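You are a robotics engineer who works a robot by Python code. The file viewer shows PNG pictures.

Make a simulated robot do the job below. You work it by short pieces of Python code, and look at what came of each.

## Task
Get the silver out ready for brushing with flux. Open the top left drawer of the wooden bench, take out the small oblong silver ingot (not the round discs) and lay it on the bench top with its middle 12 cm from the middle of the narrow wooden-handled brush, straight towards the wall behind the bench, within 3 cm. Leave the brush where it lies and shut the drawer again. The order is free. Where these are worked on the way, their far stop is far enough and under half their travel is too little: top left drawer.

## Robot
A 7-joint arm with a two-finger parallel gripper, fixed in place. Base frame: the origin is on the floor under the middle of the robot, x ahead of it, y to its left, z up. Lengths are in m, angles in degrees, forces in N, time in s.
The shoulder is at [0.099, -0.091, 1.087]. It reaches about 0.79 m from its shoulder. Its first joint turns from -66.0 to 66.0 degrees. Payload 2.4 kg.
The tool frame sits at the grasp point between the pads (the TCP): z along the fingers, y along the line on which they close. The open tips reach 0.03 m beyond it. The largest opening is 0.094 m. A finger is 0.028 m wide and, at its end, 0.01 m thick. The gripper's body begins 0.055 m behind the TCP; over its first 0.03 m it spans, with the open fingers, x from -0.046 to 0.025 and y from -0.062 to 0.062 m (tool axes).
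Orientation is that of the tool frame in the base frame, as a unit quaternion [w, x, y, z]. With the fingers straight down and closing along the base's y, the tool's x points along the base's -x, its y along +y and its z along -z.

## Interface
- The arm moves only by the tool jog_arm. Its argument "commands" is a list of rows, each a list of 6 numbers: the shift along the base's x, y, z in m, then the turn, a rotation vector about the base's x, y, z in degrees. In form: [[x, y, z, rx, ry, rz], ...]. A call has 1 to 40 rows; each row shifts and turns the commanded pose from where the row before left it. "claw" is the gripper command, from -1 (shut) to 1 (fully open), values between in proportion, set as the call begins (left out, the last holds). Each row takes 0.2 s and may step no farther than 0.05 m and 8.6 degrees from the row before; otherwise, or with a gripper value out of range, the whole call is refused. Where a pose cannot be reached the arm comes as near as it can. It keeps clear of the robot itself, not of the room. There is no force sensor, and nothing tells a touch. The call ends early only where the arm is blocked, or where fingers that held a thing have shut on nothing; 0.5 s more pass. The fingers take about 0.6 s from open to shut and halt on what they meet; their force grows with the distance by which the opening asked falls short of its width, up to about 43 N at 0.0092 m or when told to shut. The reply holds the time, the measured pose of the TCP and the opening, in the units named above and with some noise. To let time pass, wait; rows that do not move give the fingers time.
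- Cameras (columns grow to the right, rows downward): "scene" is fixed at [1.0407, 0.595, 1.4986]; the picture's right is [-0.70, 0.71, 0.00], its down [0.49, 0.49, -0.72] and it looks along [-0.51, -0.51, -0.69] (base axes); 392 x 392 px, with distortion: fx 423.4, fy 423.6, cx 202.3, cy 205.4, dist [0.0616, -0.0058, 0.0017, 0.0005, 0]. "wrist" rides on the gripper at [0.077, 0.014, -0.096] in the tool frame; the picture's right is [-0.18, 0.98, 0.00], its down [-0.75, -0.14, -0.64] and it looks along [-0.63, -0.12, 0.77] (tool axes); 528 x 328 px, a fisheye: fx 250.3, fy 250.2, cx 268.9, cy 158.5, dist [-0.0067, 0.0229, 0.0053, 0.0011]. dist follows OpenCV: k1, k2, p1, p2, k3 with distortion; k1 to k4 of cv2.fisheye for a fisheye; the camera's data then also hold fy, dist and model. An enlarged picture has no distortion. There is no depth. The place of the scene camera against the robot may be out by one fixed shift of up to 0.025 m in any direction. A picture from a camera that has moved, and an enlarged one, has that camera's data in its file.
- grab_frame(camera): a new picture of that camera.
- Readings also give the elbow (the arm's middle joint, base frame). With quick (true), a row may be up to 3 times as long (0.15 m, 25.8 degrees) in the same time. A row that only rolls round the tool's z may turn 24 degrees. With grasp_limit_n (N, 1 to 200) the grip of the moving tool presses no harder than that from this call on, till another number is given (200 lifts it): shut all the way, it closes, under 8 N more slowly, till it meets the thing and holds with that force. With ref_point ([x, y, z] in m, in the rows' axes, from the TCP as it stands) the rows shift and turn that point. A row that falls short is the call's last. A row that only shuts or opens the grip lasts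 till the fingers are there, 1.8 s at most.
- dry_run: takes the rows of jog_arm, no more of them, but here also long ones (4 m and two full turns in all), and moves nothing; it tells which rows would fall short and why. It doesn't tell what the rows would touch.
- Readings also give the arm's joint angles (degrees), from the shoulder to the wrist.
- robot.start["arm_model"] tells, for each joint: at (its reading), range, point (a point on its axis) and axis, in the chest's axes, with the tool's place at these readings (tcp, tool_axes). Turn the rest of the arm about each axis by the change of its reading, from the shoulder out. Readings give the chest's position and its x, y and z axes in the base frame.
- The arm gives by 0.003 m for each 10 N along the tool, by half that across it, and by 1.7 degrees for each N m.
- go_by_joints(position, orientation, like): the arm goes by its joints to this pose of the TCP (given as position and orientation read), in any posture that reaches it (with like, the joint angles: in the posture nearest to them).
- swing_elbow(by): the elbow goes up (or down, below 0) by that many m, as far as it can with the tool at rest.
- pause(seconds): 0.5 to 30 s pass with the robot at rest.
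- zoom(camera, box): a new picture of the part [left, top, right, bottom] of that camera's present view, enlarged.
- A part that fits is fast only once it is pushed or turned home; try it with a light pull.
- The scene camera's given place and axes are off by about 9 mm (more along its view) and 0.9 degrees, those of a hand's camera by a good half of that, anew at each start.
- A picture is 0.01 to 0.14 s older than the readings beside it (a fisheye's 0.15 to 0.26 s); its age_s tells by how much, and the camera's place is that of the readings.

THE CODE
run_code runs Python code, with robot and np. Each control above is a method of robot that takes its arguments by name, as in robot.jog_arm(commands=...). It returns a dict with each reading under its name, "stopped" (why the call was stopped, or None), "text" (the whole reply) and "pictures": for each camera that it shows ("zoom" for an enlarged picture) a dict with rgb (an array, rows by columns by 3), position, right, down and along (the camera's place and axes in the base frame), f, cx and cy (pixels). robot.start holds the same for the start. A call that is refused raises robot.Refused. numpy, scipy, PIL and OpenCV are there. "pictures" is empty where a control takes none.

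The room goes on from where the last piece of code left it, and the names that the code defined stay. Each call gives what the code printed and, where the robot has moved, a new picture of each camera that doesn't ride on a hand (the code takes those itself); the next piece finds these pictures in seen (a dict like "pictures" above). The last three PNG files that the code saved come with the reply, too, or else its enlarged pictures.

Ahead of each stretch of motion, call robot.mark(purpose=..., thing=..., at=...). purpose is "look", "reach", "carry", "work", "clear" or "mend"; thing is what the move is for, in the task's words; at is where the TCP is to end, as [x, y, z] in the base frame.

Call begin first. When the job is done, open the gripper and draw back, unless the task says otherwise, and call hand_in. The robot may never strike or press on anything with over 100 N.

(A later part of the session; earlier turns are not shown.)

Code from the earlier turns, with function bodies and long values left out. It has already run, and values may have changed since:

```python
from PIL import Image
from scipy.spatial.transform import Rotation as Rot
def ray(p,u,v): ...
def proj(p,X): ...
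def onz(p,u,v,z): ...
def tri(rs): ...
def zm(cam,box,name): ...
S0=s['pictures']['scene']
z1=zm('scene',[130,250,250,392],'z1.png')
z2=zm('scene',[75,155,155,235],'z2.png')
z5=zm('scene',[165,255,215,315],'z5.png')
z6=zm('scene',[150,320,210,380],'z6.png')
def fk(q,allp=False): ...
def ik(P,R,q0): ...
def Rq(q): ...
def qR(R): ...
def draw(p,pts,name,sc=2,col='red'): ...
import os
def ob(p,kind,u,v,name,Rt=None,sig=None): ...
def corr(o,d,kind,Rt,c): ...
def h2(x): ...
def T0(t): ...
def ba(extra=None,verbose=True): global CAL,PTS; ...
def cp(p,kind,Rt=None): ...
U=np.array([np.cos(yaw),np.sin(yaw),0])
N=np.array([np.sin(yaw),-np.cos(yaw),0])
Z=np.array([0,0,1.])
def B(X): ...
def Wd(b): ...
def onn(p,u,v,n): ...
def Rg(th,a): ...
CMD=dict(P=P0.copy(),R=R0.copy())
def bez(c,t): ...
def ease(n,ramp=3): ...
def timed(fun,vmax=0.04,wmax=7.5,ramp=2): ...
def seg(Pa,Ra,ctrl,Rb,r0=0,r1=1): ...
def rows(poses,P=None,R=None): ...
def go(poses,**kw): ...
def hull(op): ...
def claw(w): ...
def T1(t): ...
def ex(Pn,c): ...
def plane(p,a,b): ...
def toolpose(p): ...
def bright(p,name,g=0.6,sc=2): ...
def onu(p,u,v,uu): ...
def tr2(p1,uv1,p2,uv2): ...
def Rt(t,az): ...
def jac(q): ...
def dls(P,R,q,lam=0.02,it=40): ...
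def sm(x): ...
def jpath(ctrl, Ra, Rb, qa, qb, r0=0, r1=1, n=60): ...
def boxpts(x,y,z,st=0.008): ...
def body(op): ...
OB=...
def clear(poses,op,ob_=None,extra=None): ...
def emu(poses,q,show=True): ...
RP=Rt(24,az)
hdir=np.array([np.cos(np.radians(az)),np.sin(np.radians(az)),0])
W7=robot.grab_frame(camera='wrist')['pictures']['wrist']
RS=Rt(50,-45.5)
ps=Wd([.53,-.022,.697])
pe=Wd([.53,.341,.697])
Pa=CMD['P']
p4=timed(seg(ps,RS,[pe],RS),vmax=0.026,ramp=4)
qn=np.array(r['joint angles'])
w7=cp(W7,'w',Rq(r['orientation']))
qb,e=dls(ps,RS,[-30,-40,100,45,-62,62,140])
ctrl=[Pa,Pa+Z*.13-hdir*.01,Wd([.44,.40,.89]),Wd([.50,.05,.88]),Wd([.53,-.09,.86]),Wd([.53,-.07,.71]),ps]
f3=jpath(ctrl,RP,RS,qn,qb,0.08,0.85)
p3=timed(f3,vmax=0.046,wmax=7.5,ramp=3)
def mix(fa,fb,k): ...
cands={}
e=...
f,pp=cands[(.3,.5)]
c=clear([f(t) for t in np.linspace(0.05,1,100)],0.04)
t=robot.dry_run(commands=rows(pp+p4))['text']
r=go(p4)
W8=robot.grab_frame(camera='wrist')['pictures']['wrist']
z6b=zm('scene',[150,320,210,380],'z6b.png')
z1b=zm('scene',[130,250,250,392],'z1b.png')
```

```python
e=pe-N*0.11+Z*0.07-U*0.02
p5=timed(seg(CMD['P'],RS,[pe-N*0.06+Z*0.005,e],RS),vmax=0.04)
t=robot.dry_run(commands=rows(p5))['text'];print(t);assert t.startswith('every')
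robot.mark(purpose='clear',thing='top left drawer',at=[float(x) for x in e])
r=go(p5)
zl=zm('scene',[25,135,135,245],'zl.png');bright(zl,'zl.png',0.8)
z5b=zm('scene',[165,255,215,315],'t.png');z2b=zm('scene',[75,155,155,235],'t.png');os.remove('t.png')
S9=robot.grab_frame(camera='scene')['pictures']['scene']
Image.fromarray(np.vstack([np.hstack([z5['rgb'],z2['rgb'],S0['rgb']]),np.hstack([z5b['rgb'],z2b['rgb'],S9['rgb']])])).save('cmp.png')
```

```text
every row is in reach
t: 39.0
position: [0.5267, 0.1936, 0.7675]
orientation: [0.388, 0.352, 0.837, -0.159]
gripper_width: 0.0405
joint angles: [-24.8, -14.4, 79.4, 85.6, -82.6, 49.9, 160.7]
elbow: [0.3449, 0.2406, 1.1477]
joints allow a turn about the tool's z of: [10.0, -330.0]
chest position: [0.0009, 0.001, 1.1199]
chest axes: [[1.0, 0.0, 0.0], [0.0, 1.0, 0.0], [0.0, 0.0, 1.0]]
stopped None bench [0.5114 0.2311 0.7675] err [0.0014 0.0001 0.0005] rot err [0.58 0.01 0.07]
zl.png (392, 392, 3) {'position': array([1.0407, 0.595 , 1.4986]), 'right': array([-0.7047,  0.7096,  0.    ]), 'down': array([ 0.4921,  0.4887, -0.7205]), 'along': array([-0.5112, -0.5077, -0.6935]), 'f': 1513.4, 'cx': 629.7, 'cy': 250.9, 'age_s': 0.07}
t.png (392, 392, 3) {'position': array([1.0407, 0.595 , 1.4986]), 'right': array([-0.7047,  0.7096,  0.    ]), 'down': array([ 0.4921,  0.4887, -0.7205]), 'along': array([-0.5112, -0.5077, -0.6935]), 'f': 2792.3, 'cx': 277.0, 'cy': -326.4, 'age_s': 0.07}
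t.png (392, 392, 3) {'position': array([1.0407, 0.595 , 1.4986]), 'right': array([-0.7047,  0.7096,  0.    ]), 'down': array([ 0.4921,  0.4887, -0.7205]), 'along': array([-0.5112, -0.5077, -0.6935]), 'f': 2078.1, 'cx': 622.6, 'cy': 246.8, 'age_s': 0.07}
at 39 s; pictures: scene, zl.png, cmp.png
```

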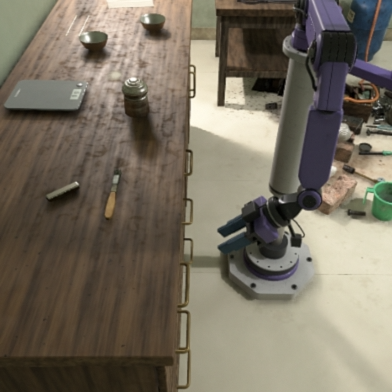

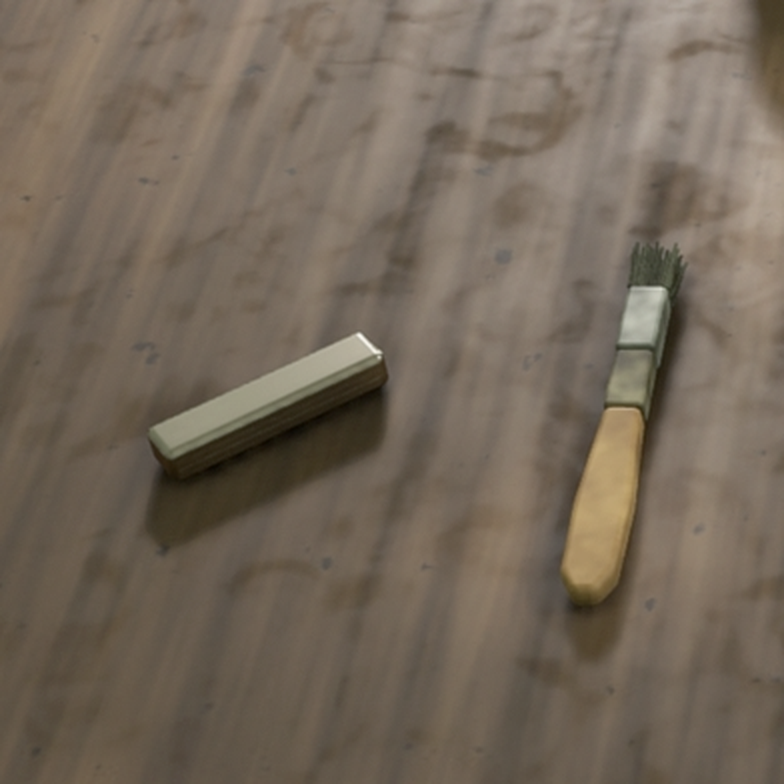

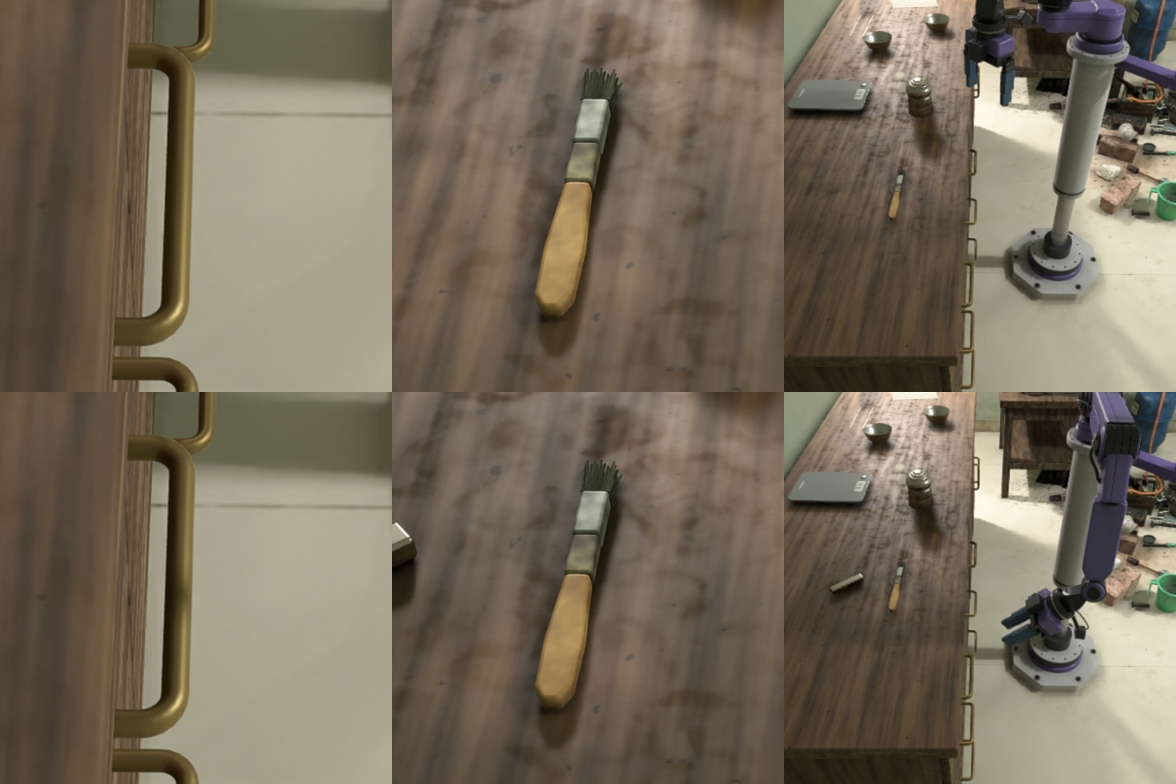

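```python
zlc=cp(zl,'s')
ic=np.mean([B(onz(zlc,h2(a),h2(b),.7935)) for a,b in((149,431),(168,459),(360,332),(385,357))],0)
bc=(B(onz(zlc,h2(588),h2(600),.785))+B(onz(zlc,h2(658),h2(246),.787)))/2
print(ic,bc,'along bench, towards wall',(ic-bc)[:2])
robot.mark(purpose='clear',thing='top left drawer',at=[float(x) for x in CMD['P']])
print(robot.jog_arm(commands=[[0]*6],claw=1)['text'])
```

```text
[0.397  0.632  0.7935] [0.3959 0.5132 0.786 ] along bench, towards wall [0.0011 0.1188]
t: 40.0
position: [0.5268, 0.1938, 0.7674]
orientation: [0.388, 0.352, 0.837, -0.159]
gripper_width: 0.0937
joint angles: [-24.9, -14.4, 79.4, 85.5, -82.6, 49.9, 160.7]
elbow: [0.3455, 0.2431, 1.1473]
joints allow a turn about the tool's z of: [10.0, -330.0]
chest position: [0.0009, 0.001, 1.1199]
chest axes: [[1.0, 0.0, 0.0], [0.0, 1.0, 0.0], [0.0, 0.0, 1.0]]
at 40 s; pictures: scene
```

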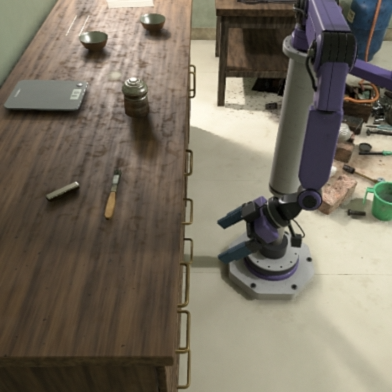

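Request:
hand_in()

```text
Handed in.
```

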